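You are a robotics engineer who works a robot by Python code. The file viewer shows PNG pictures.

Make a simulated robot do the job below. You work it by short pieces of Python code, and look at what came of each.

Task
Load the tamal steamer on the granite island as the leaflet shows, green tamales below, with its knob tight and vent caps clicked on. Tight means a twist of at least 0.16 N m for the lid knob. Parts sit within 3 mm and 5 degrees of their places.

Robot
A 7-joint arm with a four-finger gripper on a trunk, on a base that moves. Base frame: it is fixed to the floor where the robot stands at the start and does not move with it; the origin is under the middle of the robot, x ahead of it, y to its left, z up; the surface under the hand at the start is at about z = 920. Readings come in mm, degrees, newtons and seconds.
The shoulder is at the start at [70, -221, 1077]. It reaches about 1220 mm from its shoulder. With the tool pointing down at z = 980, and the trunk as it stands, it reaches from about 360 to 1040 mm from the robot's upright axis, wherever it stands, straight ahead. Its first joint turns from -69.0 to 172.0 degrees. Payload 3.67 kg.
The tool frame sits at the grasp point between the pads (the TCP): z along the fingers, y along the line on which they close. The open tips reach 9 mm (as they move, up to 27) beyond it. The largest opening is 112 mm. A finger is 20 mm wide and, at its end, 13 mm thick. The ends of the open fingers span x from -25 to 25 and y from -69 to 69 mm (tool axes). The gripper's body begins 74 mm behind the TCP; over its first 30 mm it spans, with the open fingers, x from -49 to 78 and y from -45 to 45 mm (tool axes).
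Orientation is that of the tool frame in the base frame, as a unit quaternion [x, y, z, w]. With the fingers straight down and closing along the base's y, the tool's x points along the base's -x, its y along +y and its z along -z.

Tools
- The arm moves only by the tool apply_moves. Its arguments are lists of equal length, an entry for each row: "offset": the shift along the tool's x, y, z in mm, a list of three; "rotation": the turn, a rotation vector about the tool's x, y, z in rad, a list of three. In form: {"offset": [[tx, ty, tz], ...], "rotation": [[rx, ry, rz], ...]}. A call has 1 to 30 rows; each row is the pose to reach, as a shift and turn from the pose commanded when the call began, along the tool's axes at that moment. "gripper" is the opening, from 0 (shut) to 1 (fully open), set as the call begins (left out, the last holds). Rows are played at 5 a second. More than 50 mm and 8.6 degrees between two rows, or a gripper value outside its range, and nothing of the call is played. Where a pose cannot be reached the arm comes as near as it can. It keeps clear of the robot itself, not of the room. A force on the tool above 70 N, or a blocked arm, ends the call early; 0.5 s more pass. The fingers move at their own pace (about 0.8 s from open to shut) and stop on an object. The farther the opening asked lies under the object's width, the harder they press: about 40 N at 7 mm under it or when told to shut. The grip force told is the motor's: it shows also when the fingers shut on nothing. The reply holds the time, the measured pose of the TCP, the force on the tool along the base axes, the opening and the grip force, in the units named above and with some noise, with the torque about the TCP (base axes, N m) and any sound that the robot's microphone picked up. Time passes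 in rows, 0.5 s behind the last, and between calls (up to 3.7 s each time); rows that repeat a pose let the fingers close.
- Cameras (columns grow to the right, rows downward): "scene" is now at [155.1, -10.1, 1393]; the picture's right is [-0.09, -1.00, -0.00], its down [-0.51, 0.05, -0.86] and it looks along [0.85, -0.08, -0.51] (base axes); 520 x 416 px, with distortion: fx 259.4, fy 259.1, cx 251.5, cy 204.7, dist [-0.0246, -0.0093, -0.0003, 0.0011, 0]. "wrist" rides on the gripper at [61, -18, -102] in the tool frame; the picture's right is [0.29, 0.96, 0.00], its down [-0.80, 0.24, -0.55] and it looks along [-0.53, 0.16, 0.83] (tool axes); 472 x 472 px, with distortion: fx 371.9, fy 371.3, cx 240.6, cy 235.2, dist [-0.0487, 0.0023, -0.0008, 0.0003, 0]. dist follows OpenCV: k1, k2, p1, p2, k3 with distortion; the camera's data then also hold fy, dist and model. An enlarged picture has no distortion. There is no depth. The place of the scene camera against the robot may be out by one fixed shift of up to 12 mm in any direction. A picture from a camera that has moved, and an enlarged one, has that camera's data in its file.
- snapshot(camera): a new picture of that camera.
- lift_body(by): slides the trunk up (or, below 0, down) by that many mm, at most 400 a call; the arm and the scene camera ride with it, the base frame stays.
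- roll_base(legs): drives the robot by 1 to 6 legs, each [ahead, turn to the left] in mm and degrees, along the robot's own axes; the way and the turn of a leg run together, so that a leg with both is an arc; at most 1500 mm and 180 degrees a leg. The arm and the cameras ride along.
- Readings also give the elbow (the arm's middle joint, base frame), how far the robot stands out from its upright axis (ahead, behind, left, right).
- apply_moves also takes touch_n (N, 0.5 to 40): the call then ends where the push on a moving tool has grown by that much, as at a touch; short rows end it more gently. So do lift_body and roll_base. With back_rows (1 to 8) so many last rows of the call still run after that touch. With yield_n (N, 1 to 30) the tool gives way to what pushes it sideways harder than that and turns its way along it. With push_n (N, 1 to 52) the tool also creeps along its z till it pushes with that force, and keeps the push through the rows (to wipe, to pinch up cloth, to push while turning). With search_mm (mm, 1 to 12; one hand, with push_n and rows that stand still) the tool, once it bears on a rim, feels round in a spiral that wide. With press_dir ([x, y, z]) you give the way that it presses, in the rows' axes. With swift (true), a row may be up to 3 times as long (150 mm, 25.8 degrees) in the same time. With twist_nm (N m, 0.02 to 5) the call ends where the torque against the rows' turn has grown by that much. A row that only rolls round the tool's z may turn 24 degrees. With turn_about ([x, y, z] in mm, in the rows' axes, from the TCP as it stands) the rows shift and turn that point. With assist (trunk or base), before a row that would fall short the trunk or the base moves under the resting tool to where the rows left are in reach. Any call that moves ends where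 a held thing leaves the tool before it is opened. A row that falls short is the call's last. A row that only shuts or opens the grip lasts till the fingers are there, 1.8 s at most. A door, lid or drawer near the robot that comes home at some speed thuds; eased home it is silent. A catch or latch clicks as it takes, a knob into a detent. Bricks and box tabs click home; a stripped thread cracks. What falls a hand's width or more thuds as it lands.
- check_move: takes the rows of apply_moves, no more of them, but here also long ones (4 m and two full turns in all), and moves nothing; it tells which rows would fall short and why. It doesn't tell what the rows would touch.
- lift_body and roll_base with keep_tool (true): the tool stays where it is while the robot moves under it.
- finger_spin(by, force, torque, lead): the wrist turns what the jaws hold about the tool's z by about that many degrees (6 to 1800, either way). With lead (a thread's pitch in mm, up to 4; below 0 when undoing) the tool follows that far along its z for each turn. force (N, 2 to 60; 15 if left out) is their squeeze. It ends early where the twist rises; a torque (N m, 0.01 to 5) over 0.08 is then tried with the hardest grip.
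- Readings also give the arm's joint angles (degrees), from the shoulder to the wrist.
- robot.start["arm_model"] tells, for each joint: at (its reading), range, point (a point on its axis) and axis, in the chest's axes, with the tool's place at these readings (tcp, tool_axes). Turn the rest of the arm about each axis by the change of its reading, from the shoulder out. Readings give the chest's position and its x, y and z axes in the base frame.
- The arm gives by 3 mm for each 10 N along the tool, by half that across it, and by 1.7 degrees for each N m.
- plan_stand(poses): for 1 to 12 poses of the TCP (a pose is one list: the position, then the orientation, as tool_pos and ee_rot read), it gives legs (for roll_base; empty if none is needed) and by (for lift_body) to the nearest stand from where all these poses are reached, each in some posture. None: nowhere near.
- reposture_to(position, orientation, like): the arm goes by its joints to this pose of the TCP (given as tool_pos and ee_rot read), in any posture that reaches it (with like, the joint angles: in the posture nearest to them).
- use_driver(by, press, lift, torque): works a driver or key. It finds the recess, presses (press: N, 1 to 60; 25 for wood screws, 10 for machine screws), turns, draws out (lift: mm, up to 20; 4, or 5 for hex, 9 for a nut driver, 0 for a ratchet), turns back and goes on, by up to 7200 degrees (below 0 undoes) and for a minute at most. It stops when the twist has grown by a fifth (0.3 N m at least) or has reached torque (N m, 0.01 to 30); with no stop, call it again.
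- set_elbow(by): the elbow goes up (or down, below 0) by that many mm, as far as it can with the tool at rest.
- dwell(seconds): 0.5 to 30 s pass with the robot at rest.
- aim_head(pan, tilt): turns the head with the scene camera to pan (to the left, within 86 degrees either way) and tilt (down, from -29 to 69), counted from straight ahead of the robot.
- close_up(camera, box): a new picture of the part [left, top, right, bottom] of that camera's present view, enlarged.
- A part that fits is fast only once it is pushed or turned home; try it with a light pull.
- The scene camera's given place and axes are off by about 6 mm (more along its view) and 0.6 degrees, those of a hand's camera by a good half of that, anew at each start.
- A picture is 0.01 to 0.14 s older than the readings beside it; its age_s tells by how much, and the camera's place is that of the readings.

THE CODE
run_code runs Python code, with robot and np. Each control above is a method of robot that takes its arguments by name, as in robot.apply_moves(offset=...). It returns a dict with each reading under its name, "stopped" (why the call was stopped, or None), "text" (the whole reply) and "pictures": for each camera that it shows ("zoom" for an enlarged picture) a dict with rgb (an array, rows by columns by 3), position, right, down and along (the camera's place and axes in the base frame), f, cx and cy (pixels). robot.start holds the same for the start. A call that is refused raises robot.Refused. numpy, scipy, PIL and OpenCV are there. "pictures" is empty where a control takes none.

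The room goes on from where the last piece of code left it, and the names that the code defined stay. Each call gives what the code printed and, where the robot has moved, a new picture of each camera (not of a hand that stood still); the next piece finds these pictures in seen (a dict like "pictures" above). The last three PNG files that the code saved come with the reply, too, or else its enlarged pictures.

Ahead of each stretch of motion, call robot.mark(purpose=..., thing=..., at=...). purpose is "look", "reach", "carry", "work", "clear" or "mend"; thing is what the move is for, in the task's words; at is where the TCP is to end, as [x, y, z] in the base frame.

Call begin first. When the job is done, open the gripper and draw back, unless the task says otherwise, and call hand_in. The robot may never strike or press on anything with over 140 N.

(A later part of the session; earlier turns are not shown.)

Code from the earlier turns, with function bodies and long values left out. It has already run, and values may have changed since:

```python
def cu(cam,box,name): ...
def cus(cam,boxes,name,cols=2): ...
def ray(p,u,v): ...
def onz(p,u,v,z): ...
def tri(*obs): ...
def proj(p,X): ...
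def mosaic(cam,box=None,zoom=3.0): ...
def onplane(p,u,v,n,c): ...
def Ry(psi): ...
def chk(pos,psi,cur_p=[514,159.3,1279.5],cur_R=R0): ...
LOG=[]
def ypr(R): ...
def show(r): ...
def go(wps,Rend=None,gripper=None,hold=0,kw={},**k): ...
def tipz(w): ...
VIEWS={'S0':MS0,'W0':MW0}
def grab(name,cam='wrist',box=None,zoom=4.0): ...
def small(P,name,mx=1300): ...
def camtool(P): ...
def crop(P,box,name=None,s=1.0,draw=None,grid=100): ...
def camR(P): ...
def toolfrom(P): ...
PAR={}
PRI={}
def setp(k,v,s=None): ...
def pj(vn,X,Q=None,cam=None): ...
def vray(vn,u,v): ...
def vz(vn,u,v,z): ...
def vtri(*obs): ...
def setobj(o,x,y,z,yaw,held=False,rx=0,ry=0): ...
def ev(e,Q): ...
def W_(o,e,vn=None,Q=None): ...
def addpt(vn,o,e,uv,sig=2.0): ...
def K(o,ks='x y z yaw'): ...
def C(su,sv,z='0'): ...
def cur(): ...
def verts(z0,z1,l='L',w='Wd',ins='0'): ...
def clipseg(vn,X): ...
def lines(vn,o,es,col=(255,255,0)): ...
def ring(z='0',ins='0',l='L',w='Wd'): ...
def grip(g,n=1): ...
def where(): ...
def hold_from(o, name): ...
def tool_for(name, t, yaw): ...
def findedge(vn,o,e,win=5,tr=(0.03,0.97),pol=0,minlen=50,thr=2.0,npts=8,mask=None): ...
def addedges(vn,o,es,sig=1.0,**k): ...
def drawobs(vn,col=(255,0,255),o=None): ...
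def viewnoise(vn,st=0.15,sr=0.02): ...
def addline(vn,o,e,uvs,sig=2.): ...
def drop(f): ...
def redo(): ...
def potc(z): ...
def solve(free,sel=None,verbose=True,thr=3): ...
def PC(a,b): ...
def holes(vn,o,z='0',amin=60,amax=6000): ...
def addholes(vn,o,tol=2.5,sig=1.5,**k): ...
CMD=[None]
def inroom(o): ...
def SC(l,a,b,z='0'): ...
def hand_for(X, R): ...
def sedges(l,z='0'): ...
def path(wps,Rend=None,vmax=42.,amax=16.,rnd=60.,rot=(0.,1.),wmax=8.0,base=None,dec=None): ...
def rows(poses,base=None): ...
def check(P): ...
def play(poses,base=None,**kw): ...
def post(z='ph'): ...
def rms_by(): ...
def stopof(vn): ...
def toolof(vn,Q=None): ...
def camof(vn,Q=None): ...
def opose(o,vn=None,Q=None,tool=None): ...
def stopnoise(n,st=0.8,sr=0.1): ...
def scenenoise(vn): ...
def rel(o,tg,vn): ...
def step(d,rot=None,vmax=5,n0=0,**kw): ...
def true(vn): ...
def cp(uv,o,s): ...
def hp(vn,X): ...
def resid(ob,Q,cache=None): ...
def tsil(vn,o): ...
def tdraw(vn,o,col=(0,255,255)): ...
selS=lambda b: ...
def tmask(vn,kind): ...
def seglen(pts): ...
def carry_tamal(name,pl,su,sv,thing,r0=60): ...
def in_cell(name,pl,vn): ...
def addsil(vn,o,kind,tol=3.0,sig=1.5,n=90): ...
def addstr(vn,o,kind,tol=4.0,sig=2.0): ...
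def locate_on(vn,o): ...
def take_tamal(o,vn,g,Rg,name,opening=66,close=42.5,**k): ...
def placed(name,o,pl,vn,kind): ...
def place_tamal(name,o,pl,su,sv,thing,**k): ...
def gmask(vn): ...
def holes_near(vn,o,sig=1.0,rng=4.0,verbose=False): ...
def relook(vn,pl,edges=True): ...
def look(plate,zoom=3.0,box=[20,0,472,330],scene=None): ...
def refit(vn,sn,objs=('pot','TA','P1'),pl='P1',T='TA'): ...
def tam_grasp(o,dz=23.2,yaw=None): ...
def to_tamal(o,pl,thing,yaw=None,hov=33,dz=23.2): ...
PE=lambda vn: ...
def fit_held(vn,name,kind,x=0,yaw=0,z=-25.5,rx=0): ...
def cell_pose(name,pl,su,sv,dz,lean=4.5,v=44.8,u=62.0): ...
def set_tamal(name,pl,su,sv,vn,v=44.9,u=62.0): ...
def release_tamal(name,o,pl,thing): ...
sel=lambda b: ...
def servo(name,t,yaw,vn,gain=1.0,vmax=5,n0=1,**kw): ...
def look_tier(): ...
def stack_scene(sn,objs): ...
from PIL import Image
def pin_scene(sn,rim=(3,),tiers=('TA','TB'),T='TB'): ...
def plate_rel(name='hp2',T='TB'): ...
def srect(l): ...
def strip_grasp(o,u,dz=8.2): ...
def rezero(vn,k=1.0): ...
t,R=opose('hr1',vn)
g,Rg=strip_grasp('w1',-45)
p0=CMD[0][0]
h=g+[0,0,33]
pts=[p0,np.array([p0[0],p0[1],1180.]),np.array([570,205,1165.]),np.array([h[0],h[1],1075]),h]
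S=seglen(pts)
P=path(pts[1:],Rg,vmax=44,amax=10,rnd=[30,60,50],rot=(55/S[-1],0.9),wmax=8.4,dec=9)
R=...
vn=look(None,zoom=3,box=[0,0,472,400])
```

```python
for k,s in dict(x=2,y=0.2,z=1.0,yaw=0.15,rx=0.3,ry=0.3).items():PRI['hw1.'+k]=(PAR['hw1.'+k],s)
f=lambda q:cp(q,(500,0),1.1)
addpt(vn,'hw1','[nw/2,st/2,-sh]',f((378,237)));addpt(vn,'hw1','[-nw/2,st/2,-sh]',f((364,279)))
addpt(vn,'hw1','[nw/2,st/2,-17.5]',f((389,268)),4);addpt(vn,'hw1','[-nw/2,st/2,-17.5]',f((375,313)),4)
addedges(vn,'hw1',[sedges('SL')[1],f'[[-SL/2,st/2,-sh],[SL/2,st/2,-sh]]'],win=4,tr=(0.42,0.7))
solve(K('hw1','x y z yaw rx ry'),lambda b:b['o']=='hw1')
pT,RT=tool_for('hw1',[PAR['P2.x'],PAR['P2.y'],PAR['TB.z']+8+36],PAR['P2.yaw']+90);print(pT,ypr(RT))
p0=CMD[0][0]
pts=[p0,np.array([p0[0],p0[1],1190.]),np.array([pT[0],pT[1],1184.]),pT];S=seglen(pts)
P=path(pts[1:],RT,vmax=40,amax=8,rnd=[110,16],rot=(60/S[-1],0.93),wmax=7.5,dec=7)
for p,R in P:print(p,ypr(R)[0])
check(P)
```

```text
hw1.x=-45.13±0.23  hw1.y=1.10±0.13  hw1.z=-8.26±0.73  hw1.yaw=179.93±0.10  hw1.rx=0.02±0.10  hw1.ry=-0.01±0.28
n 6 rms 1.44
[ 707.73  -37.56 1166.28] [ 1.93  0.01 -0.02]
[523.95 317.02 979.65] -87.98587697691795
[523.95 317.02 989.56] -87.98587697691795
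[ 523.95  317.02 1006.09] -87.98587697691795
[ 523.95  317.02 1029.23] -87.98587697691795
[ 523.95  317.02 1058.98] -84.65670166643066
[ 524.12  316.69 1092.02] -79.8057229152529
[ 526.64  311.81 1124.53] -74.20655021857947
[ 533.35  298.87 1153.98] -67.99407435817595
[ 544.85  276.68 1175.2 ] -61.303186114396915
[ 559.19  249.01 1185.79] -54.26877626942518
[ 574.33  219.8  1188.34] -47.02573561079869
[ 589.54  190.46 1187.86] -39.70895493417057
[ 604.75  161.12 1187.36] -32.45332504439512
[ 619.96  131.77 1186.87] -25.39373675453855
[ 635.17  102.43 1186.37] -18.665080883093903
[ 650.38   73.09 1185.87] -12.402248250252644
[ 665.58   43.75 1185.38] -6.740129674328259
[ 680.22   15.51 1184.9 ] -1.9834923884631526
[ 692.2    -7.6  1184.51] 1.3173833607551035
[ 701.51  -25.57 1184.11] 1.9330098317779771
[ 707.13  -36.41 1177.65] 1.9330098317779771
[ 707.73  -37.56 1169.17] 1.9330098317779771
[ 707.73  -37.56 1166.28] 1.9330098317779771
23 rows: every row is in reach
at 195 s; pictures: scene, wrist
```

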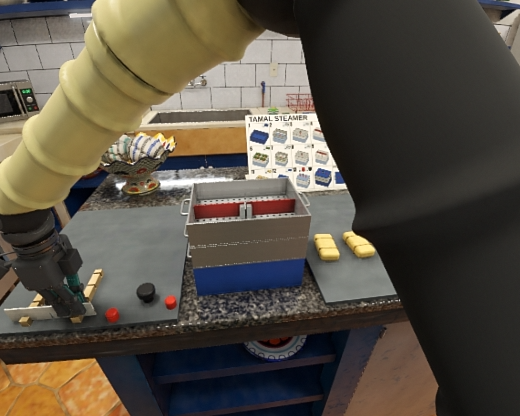

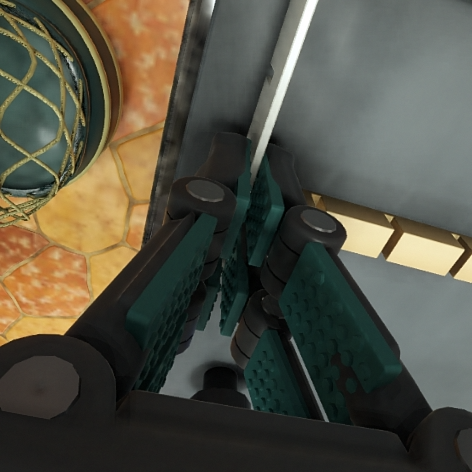

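```python
robot.mark(purpose='carry',thing='second white strip',at=(pT-[0,0,8+48.6]).tolist());play(P)
vn=look('P2',zoom=3,box=[0,0,472,400],scene=[165,150,335,300]);sn='S'+vn[1:]
true(vn);d,e=rel('hw1','P2',vn)
notch=lambda:['[[nw/2,st/2,-sh],[nw/2,st/2,-17.5]]','[[-nw/2,st/2,-sh],[-nw/2,st/2,-17.5]]']
crop(VIEWS[vn],[0,0,2000,2000],'a.png',0.75,lines(vn,'hw1',srect('SL')+notch())+lines(vn,'P2',post(),(0,255,255))+drawobs(vn))
crop(VIEWS[sn],[60,0,960,700],'b.png',1.4,lines(sn,'hw1',srect('SL'))+lines(sn,'TB',ring('0','tw'),(0,255,255)))
```

```text
t 199.6 pos [ 710.   -37.9 1167.2] yaw/ty/tx [1.95 0.   0.23] F [0.0, 0.9, -0.6] T [0.03, -0.02, 0.0] w 2.6 gf 36.2 stopped None
    joint angles: [130.5, 28.2, 69.8, 94.4, -55.1, -88.7, 57.6] | joints allow a turn about the tool's z of: [170.0, -240.0] | chest position: [1.8, -0.5, 1078.6]
    at [ 709.13  -38.02 1165.85] [ 1.94 -0.1   0.13]  off aim [ 1.41 -0.45 -0.43]  meas-cmd [ 1.41 -0.45 -0.43] [ 0.01 -0.12  0.14]
W63 holes 62 hand correction [-0.63 -0.12 -0.54  0.03 -0.05  0.03] [('P2', 0.5), ('TB', 1.9), ('TB', 0.8)]
true [ 708.51  -38.13 1165.31] [ 1.97 -0.15  0.16] true-cmd [ 0.78 -0.57 -0.97] [ 0.04 -0.17  0.17]
hw1 minus P2 [ 0.81 -0.58 91.39] [90.04 -0.17  0.17]
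a.png origin 0 0 scale 0.75 (938, 1106, 3)
b.png origin 60 0 scale 1.4 (980, 1260, 3)
at 200 s; pictures: scene, wrist, a.png, b.png
```

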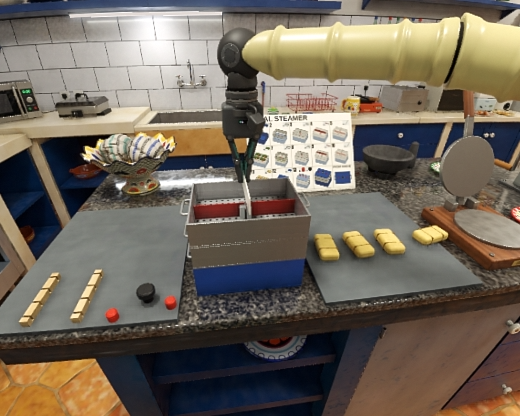

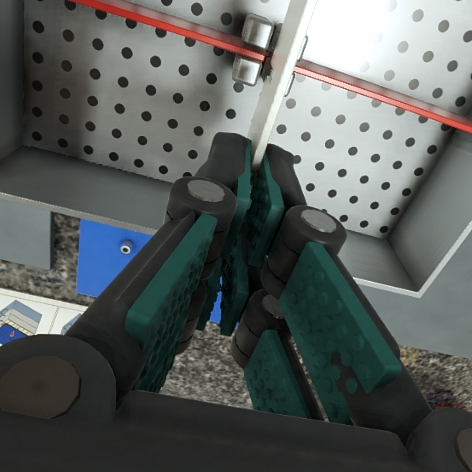

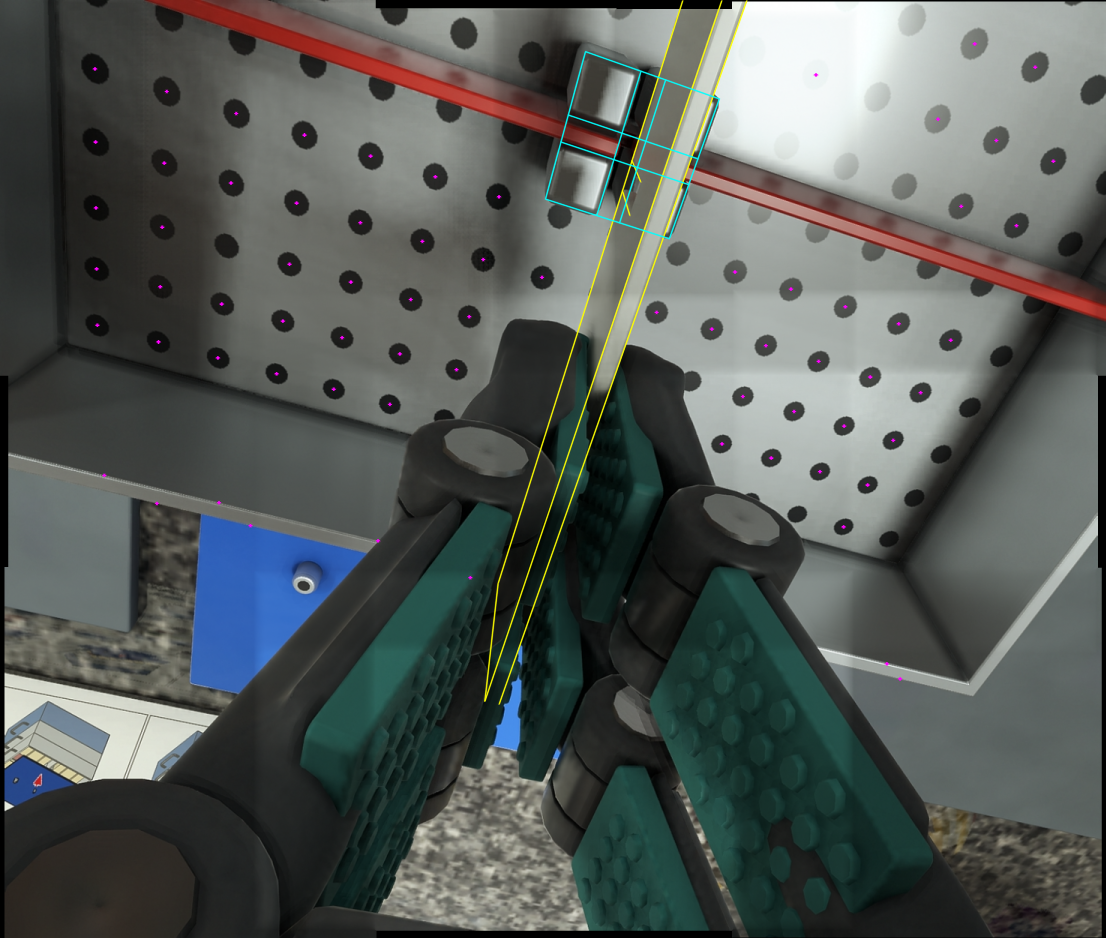

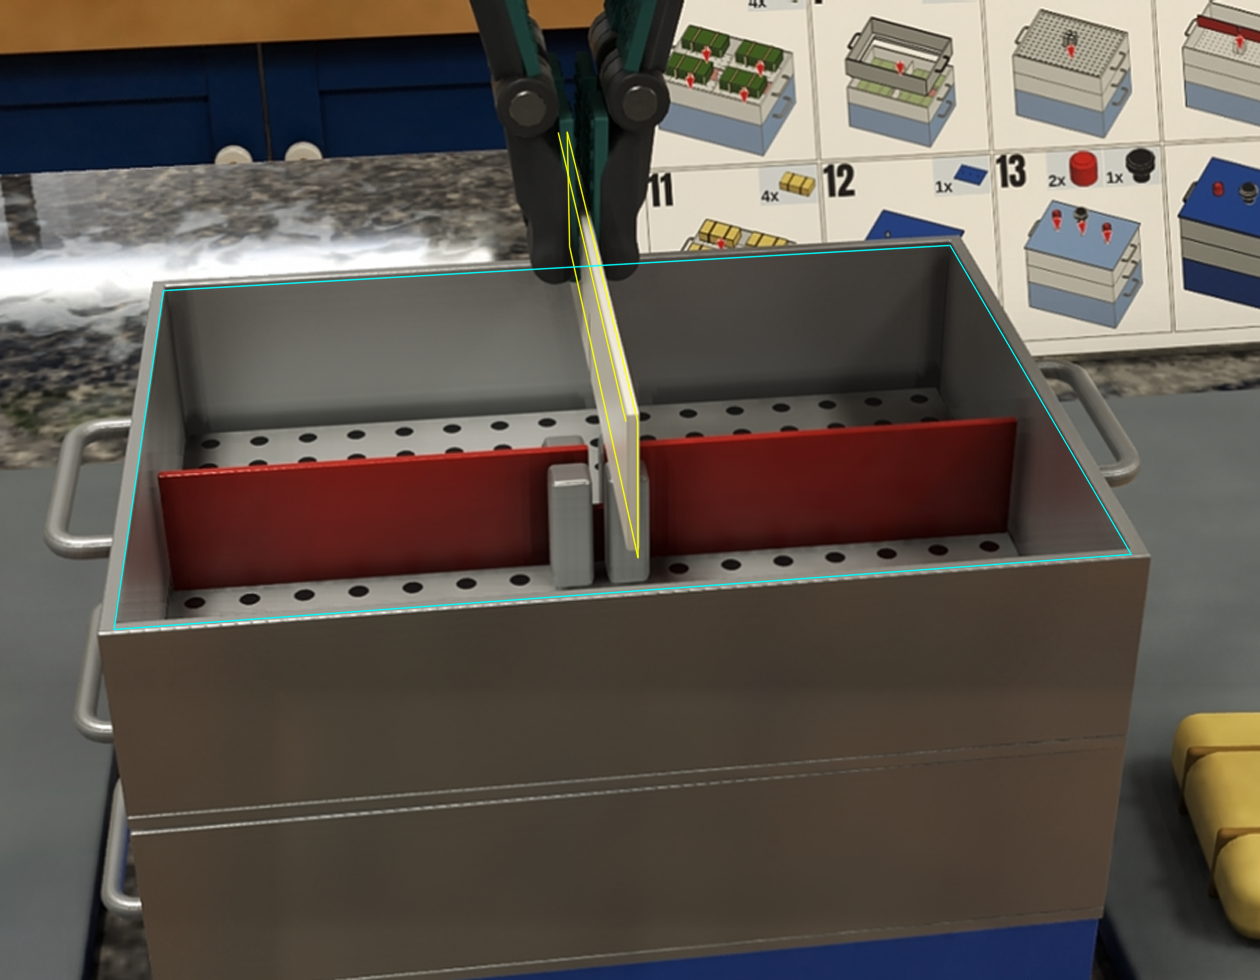

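```python
addedges(sn,'TB',[ring()[0],ring()[2],ring('0','tw')[0],ring('0','tw')[2],ring()[3]],win=3,minlen=100,tr=(0.1,0.9));holes_near(sn,'P2',rng=3,verbose=True)
kss=[f'{sn}.d{i}' for i in range(6)]
for k in kss[:3]:PRI[k]=(0,0.6)
solve(kss,lambda b:b['vn']==sn and b['o'] in('TB','P2'));print([round(PAR[k],2) for k in kss])
a=crop(VIEWS[sn],[470,260,560,420],None,7);b=crop(VIEWS[sn],[470,260,560,420],None,7,lines(sn,'hw1',srect('SL')))
Image.fromarray(np.hstack([a,b])).save('a.png')
a=crop(VIEWS[vn],[800,170,900,330],None,7);b=crop(VIEWS[vn],[800,170,900,330],None,7,lines(vn,'hw1',srect('SL')+notch()))
Image.fromarray(np.hstack([a,b])).save('b.png')
```

```text
S63 P2 holes 25

n 6 rms 0.4
[-0.19, 0.8, -0.24, -0.02, -0.01, 0.0]
at 200 s; pictures: a.png, b.png
```

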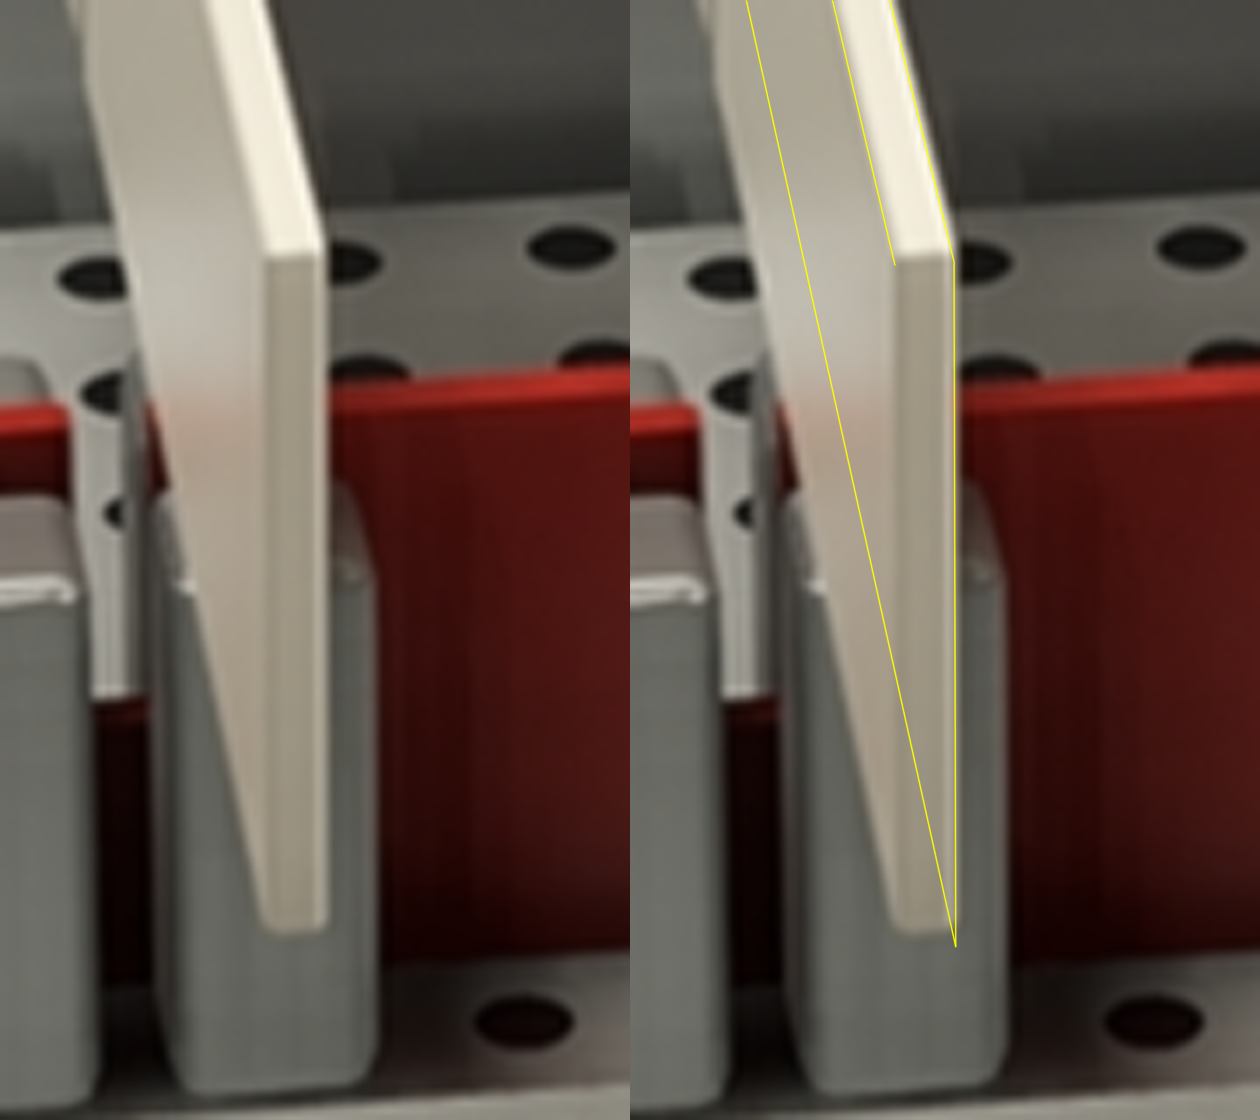

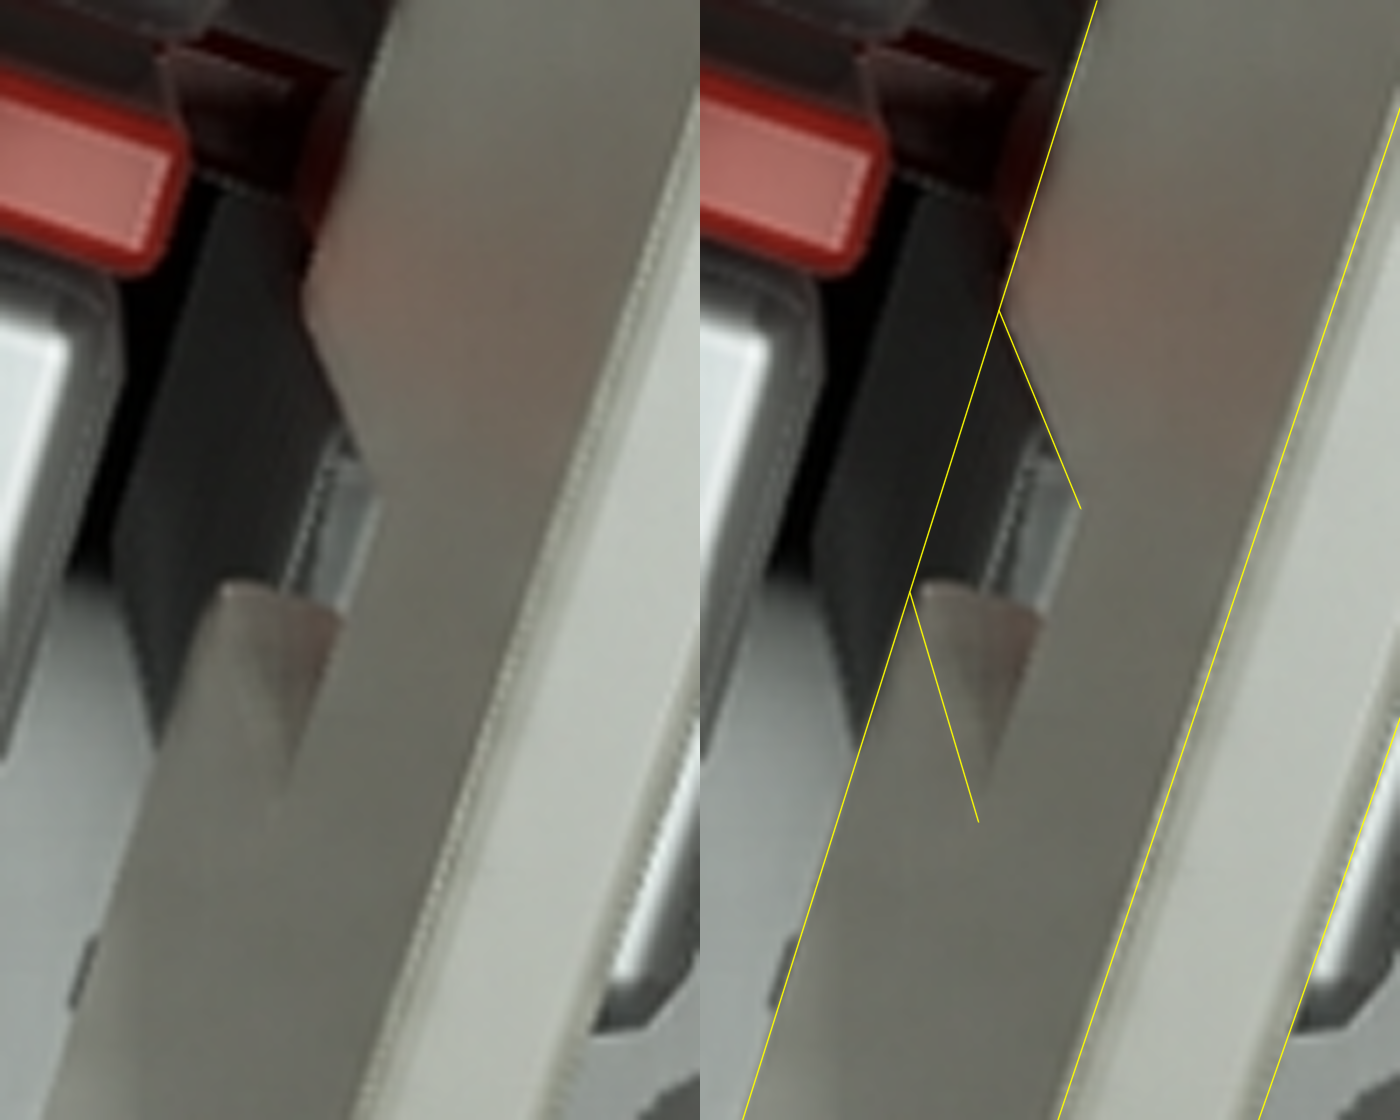

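```python
step([-0.8,0.55,-16.4],rot=[0,0.15,-0.1],n0=1,vmax=6)
vn=look('P2',zoom=3,box=[0,0,472,400])
true(vn);d,e=rel('hw1','P2',vn)
crop(VIEWS[vn],[600,0,1100,500],'a.png',2,lines(vn,'hw1',srect('SL')+notch())+lines(vn,'P2',post(),(0,255,255))+lines(vn,'R2',sedges('RL'),(0,255,0)))
```

```text
t 200.7 pos [ 709.2  -38.  1149.2] yaw/ty/tx [ 1.95 -0.11  0.23] F [0.1, 0.4, -1.0] T [-0.03, -0.02, 0.03] w 2.6 gf 36.0 stopped None
    joint angles: [130.1, 28.4, 68.9, 95.8, -55.7, -87.1, 58.0] | joints allow a turn about the tool's z of: [170.0, -240.0] | chest position: [1.7, -0.7, 1078.6]
    at [ 709.59  -37.16 1148.27] [ 1.88 -0.28  0.19]  off aim [ 2.66 -0.15 -1.61]  meas-cmd [ 2.66 -0.15 -1.61] [-0.05 -0.45  0.31]
W64 holes 60 hand correction [-2.08 -0.54  0.06 -0.02  0.04  0.05] [('P2', 0.5), ('TB', 2.2), ('TB', 1.0)]
true [ 707.5   -37.7  1148.32] [ 1.93 -0.24  0.17] true-cmd [ 0.58 -0.69 -1.56] [ 0.   -0.41  0.29]
hw1 minus P2 [-0.18 -0.11 74.33] [90.   -0.26  0.19]
a.png origin 600 0 scale 2 (1000, 1000, 3)
at 201 s; pictures: scene, wrist, a.png
```

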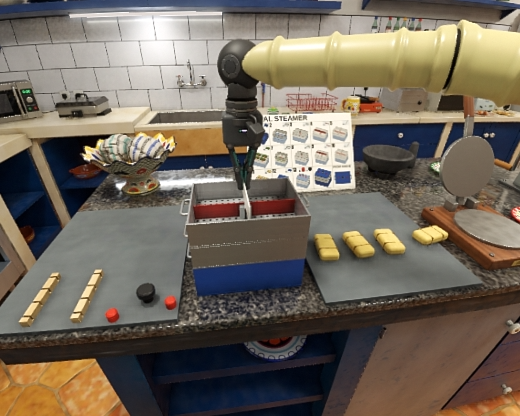

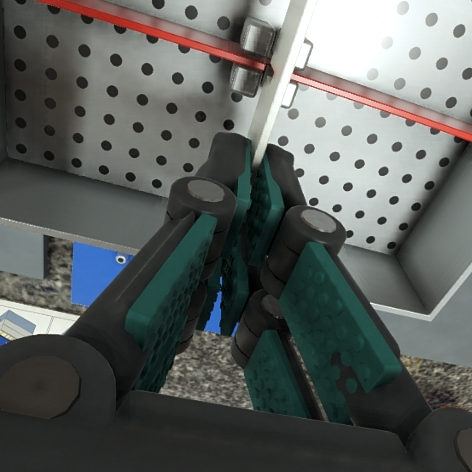

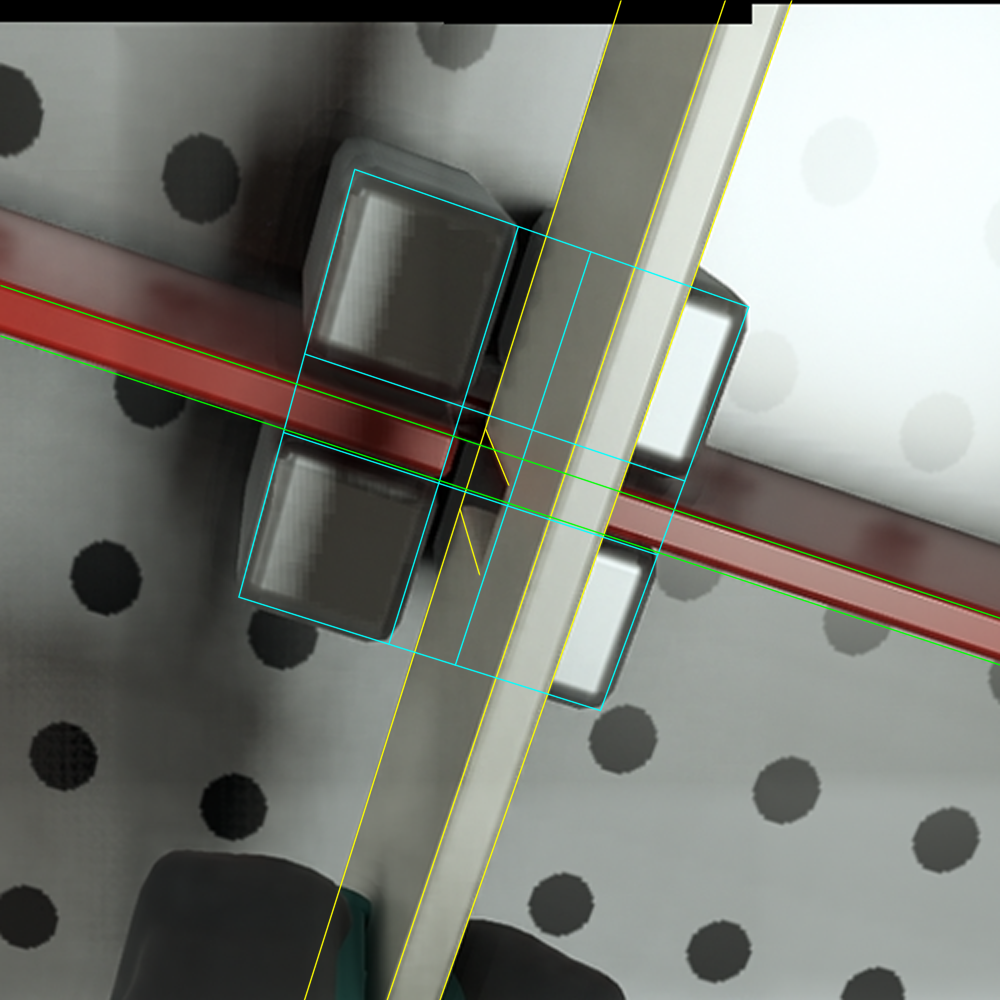

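```python
step([0.15,0.1,-39.3],n0=1,vmax=5,touch_n=3)
vn=look('P2',zoom=3,box=[0,0,472,400])
true(vn);d,e=rel('hw1','P2',vn)
crop(VIEWS[vn],[600,0,1100,500],'a.png',2,lines(vn,'hw1',srect('SL')+notch())+lines(vn,'P2',post(),(0,255,255))+lines(vn,'R2',sedges('RL'),(0,255,0)))
```

```text
t 202.9 pos [ 709.3  -37.5 1111.6] yaw/ty/tx [ 1.95 -0.11  0.23] F [-0.3, -0.3, -0.6] T [0.01, -0.02, 0.01] w 2.6 gf 36.5 stopped None
    joint angles: [128.6, 28.7, 67.5, 98.0, -57.3, -84.1, 59.0] | joints allow a turn about the tool's z of: [160.0, -240.0] | chest position: [1.7, -0.7, 1077.6]
    at [ 708.44  -38.03 1110.71] [ 1.96 -0.27  0.05]  off aim [ 1.36 -1.12  0.13]  meas-cmd [ 1.36 -1.12  0.13] [ 0.02 -0.44  0.17]
W65 holes 45 hand correction [-0.45  1.05 -0.72  0.07  0.03 -0.  ] [('P2', 0.6), ('TB', 3.8), ('TB', 1.3)]
true [ 707.99  -36.98 1109.99] [ 1.95 -0.24  0.12] true-cmd [ 0.91 -0.07 -0.59] [ 0.02 -0.4   0.24]
hw1 minus P2 [ 0.3   0.59 36.  ] [90.02 -0.25  0.14]
a.png origin 600 0 scale 2 (1000, 1000, 3)
at 203 s; pictures: scene, wrist, a.png
```

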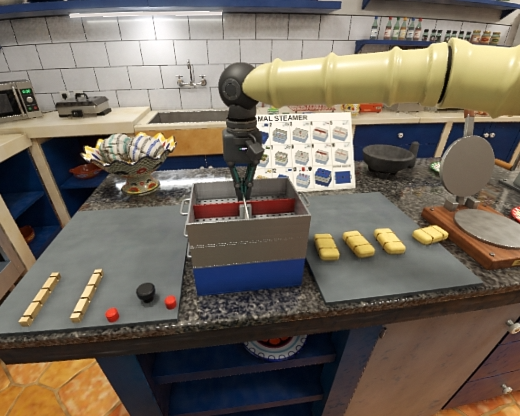

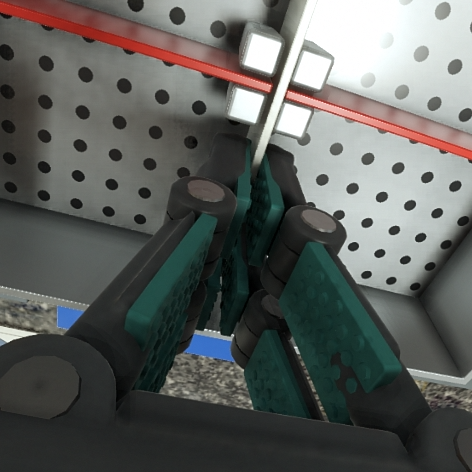

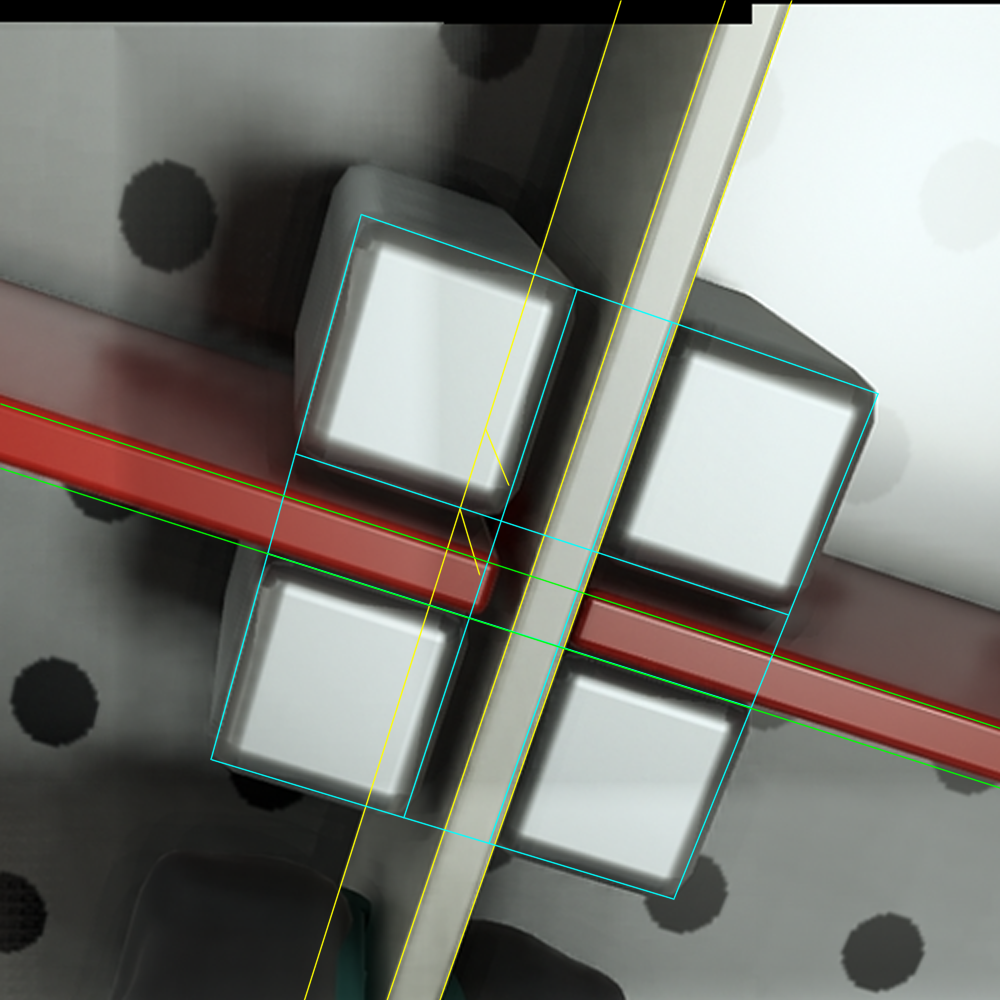

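```python
t,R=opose('hw1',vn);setobj('WS2',t[0],t[1],PAR['P2.z']+36,np.degrees(np.arctan2(R[1,0],R[0,0])))
robot.mark(purpose='clear',thing='second white strip',at=(CMD[0][0]+[0,0,60]).tolist());grip(66/112)
vn=look('P2',zoom=3,box=[0,0,472,400],scene=[165,170,460,300]);sn='S'+vn[1:];true(vn)
addedges(sn,'TB',[ring()[0],ring()[2],ring('0','tw')[0],ring('0','tw')[2],ring()[3]],win=4,minlen=100,tr=(0.1,0.9))
addedges(sn,'pot',[ring('-Hp')[3]]+verts('0','-Hp')[::3],win=4,minlen=80,tr=(0.1,0.97))
kss=[f'{sn}.d{i}' for i in range(6)]
for k in kss[:3]:PRI[k]=(0,0.6)
solve(kss,lambda b:b['vn']==sn and b['o'] in('TB','pot'));print([round(PAR[k],2) for k in kss])
dr=[]
for o in('y1','y2','y3','y4'):dr+=tdraw(sn,o)
print(VIEWS[sn]['rgb'].shape)
crop(VIEWS[sn],[850,250,2200,700],'b.png',1.2,dr)
crop(VIEWS[vn],[0,0,2000,2000],'a.png',0.75,lines(vn,'WS2',sedges('SL'))+lines(vn,'R2',sedges('RL'),(0,255,0)))
```

```text
t 203.8 pos [ 709.2  -37.6 1111.5] yaw/ty/tx [ 1.83 -0.12 -0.23] F [0.3, -0.3, 0.2] T [-0.02, 0.01, -0.01] w 65.9 gf 0.0 stopped None
    mean force: [0.57, 0.35, 0.09] | joint angles: [128.7, 28.5, 67.4, 97.9, -57.3, -84.4, 59.0] | joints allow a turn about the tool's z of: [160.0, -240.0] | chest position: [1.8, -0.7, 1077.6]
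W66 holes 31 hand correction [-1.17  0.05 -0.26  0.04  0.01  0.06] [('P2', 0.6), ('TB', 3.7), ('TB', 1.3)]
true [ 707.55  -37.26 1109.93] [ 1.97 -0.19 -0.3 ] true-cmd [ 0.47 -0.35 -0.65] [ 0.03 -0.35 -0.19]

n 8 rms 0.66
[-0.26, 0.8, -0.69, -0.03, -0.0, 0.01]
(811, 1804, 3)
b.png origin 850 250 scale 1.2 (540, 1145, 3)
a.png origin 0 0 scale 0.75 (938, 1106, 3)
at 204 s; pictures: scene, wrist, b.png, a.png
```

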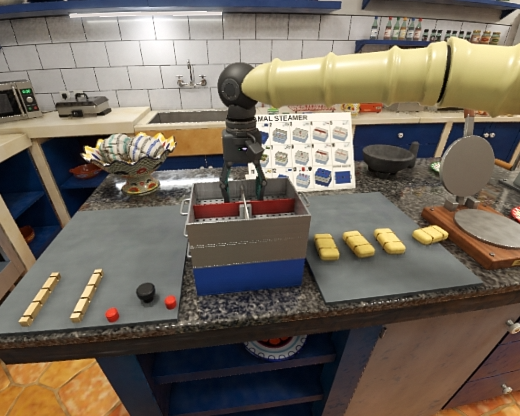

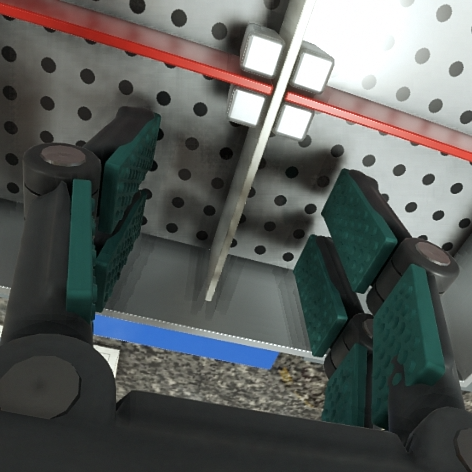

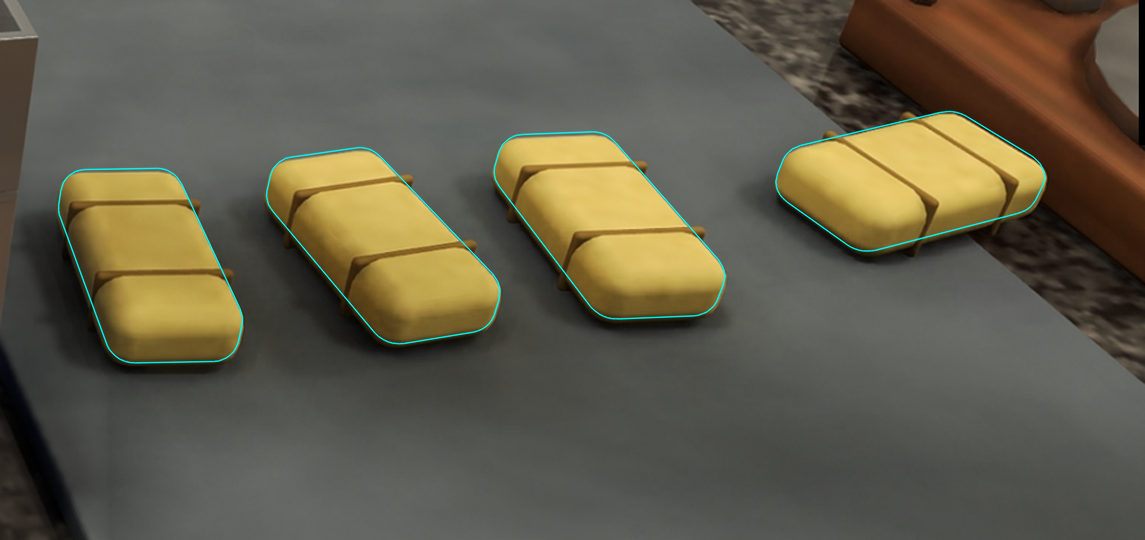

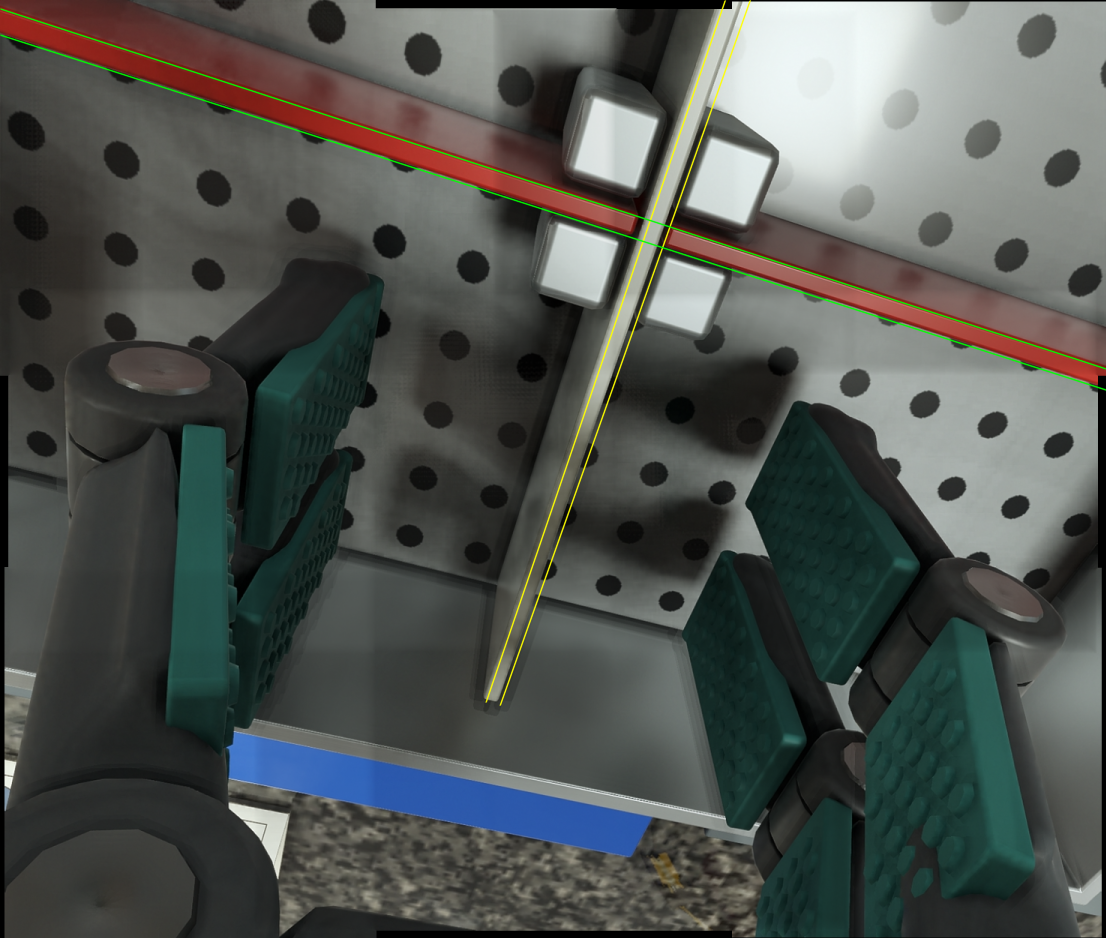

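```python
rezero(vn,0.5)
vn,g,Rg=to_tamal('y1','P2','first yellow tamal')
pt,_=locate_on(vn,'y1');print(g-pt)
crop(VIEWS[vn],[0,0,2000,2000],'a.png',0.75,tdraw(vn,'y1')+drawobs(vn))
```

```text
15 rows: every row is in reach
t 207.5 pos [ 680.9 -254.5 1000.6] yaw/ty/tx [-3.55 -0.23  0.11] F [-0.7, -0.4, 0.3] T [0.01, -0.01, 0.01] w 65.9 gf 0.0 stopped None
    joint angles: [127.2, 51.6, 59.4, 111.0, -69.4, -82.1, 55.5] | joints allow a turn about the tool's z of: [120.0, -230.0] | chest position: [-0.5, -0.4, 1078.0]
    at [ 681.06 -254.42  999.48] [-3.5  -0.25  0.02]  off aim [ 1.58 -1.39 -0.84]  meas-cmd [ 1.58 -1.39 -0.84] [ 0.48 -0.25  0.02]
elbow [357.1, -610.6, 1276.5]
true [ 679.41 -255.17  999.19] [-3.51 -0.31 -0.01] true-cmd [-0.07 -2.15 -1.13] [ 0.47 -0.31 -0.01]
[  0.07   2.15 -31.87]
a.png origin 0 0 scale 0.75 (938, 1106, 3)
at 208 s; pictures: scene, wrist, a.png
```

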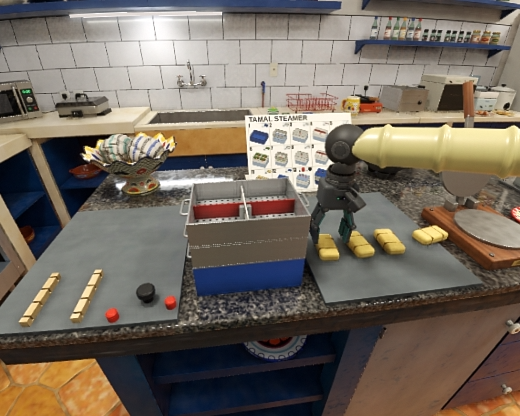

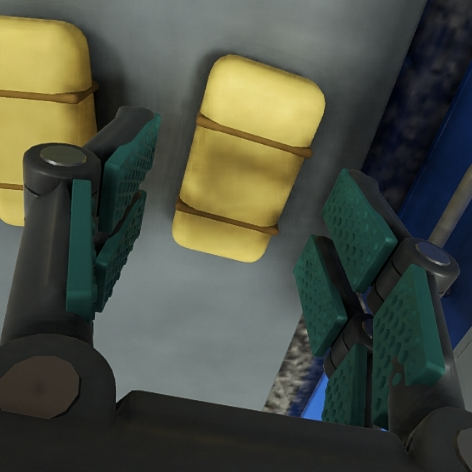

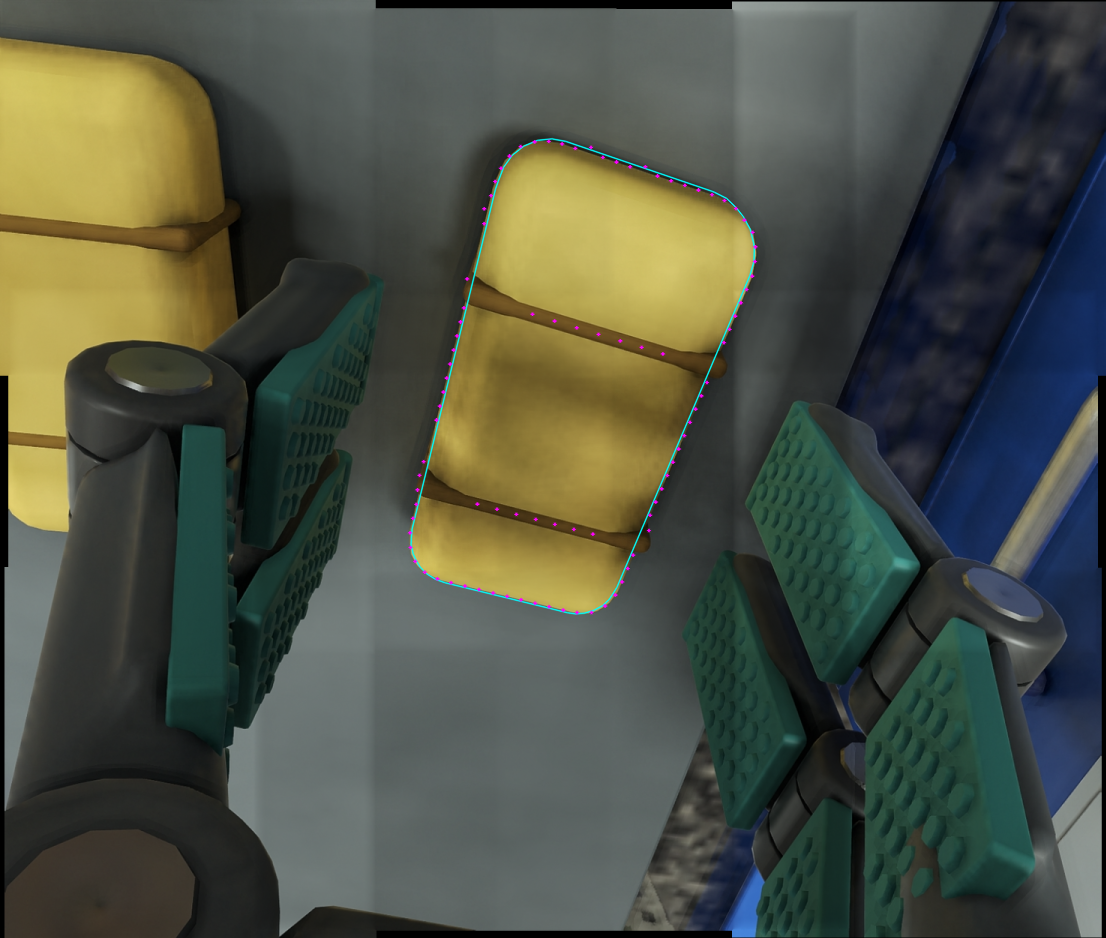

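```python
vn,r=take_tamal('y1',vn,g,Rg,'hy1')
crop(VIEWS[vn],[0,0,2000,2000],'a.png',0.85,tdraw(vn,'hy1')+drawobs(vn))
print([ (round(l['width'],1),round(l['grip_force'],1)) for l in LOG if 'width' in l and 43<l['width']<47 and l.get('grip_force',0)>3][:30] if 'grip_force' in LOG[-1] else LOG[-1].keys())
```

```text
true [ 679.39 -255.15  999.22] [-3.51 -0.31 -0.01] true-cmd [-0.08 -2.13 -1.1 ] [ 0.47 -0.31 -0.01]
step [  0.06   1.49 -32.23]
t 208.8 pos [ 682.1 -253.3  968.7] yaw/ty/tx [-3.67 -0.12  0.11] F [-0.3, -0.6, -0.4] T [0.0, -0.01, -0.02] w 65.9 gf 0.1 stopped None
    joint angles: [125.3, 51.5, 58.4, 111.6, -71.2, -79.9, 56.2] | joints allow a turn about the tool's z of: [190.0, -230.0] | chest position: [1.0, -1.0, 1076.7]
    at [ 682.6  -252.78  968.36] [-3.72 -0.14  0.06]  off aim [ 3.06 -1.24  0.28]  meas-cmd [ 3.06 -1.24  0.28] [ 0.26 -0.14  0.06]
t 210.1 pos [ 682.5 -252.6  969.6] yaw/ty/tx [-3.67 -0.23  0.11] F [1.0, 1.2, 0.7] T [0.02, 0.05, 0.0] w 48.0 gf 23.6 stopped None
    mean force: [-0.13, -0.01, 0.48] | joint angles: [125.4, 51.4, 58.4, 111.7, -71.1, -79.9, 56.3] | joints allow a turn about the tool's z of: [190.0, -230.0] | chest position: [0.8, -0.8, 1076.7]
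hy1.x=-0.92±0.11  hy1.y=0.65±0.07  hy1.z=-24.02±0.20  hy1.yaw=-0.13±0.12  hy1.rx=1.21±0.57  hy1.ry=0.66±0.21
n 3 rms 5.58
a.png origin 0 0 scale 0.85 (892, 898, 3)
dict_keys(['stopped', 'text', 'time_s', 'tool_pos', 'ee_rot', 'force', 'mean force', 'torque', 'width', 'grasp_force', 'joint angles', 'elbow', "joints allow a turn about the tool's z of", 'trunk travel left (down, up)', 'robot x, y, heading', 'stands out', 'chest position', 'chest axes', 'head pan, tilt'])
at 210 s; pictures: scene, wrist, a.png
```

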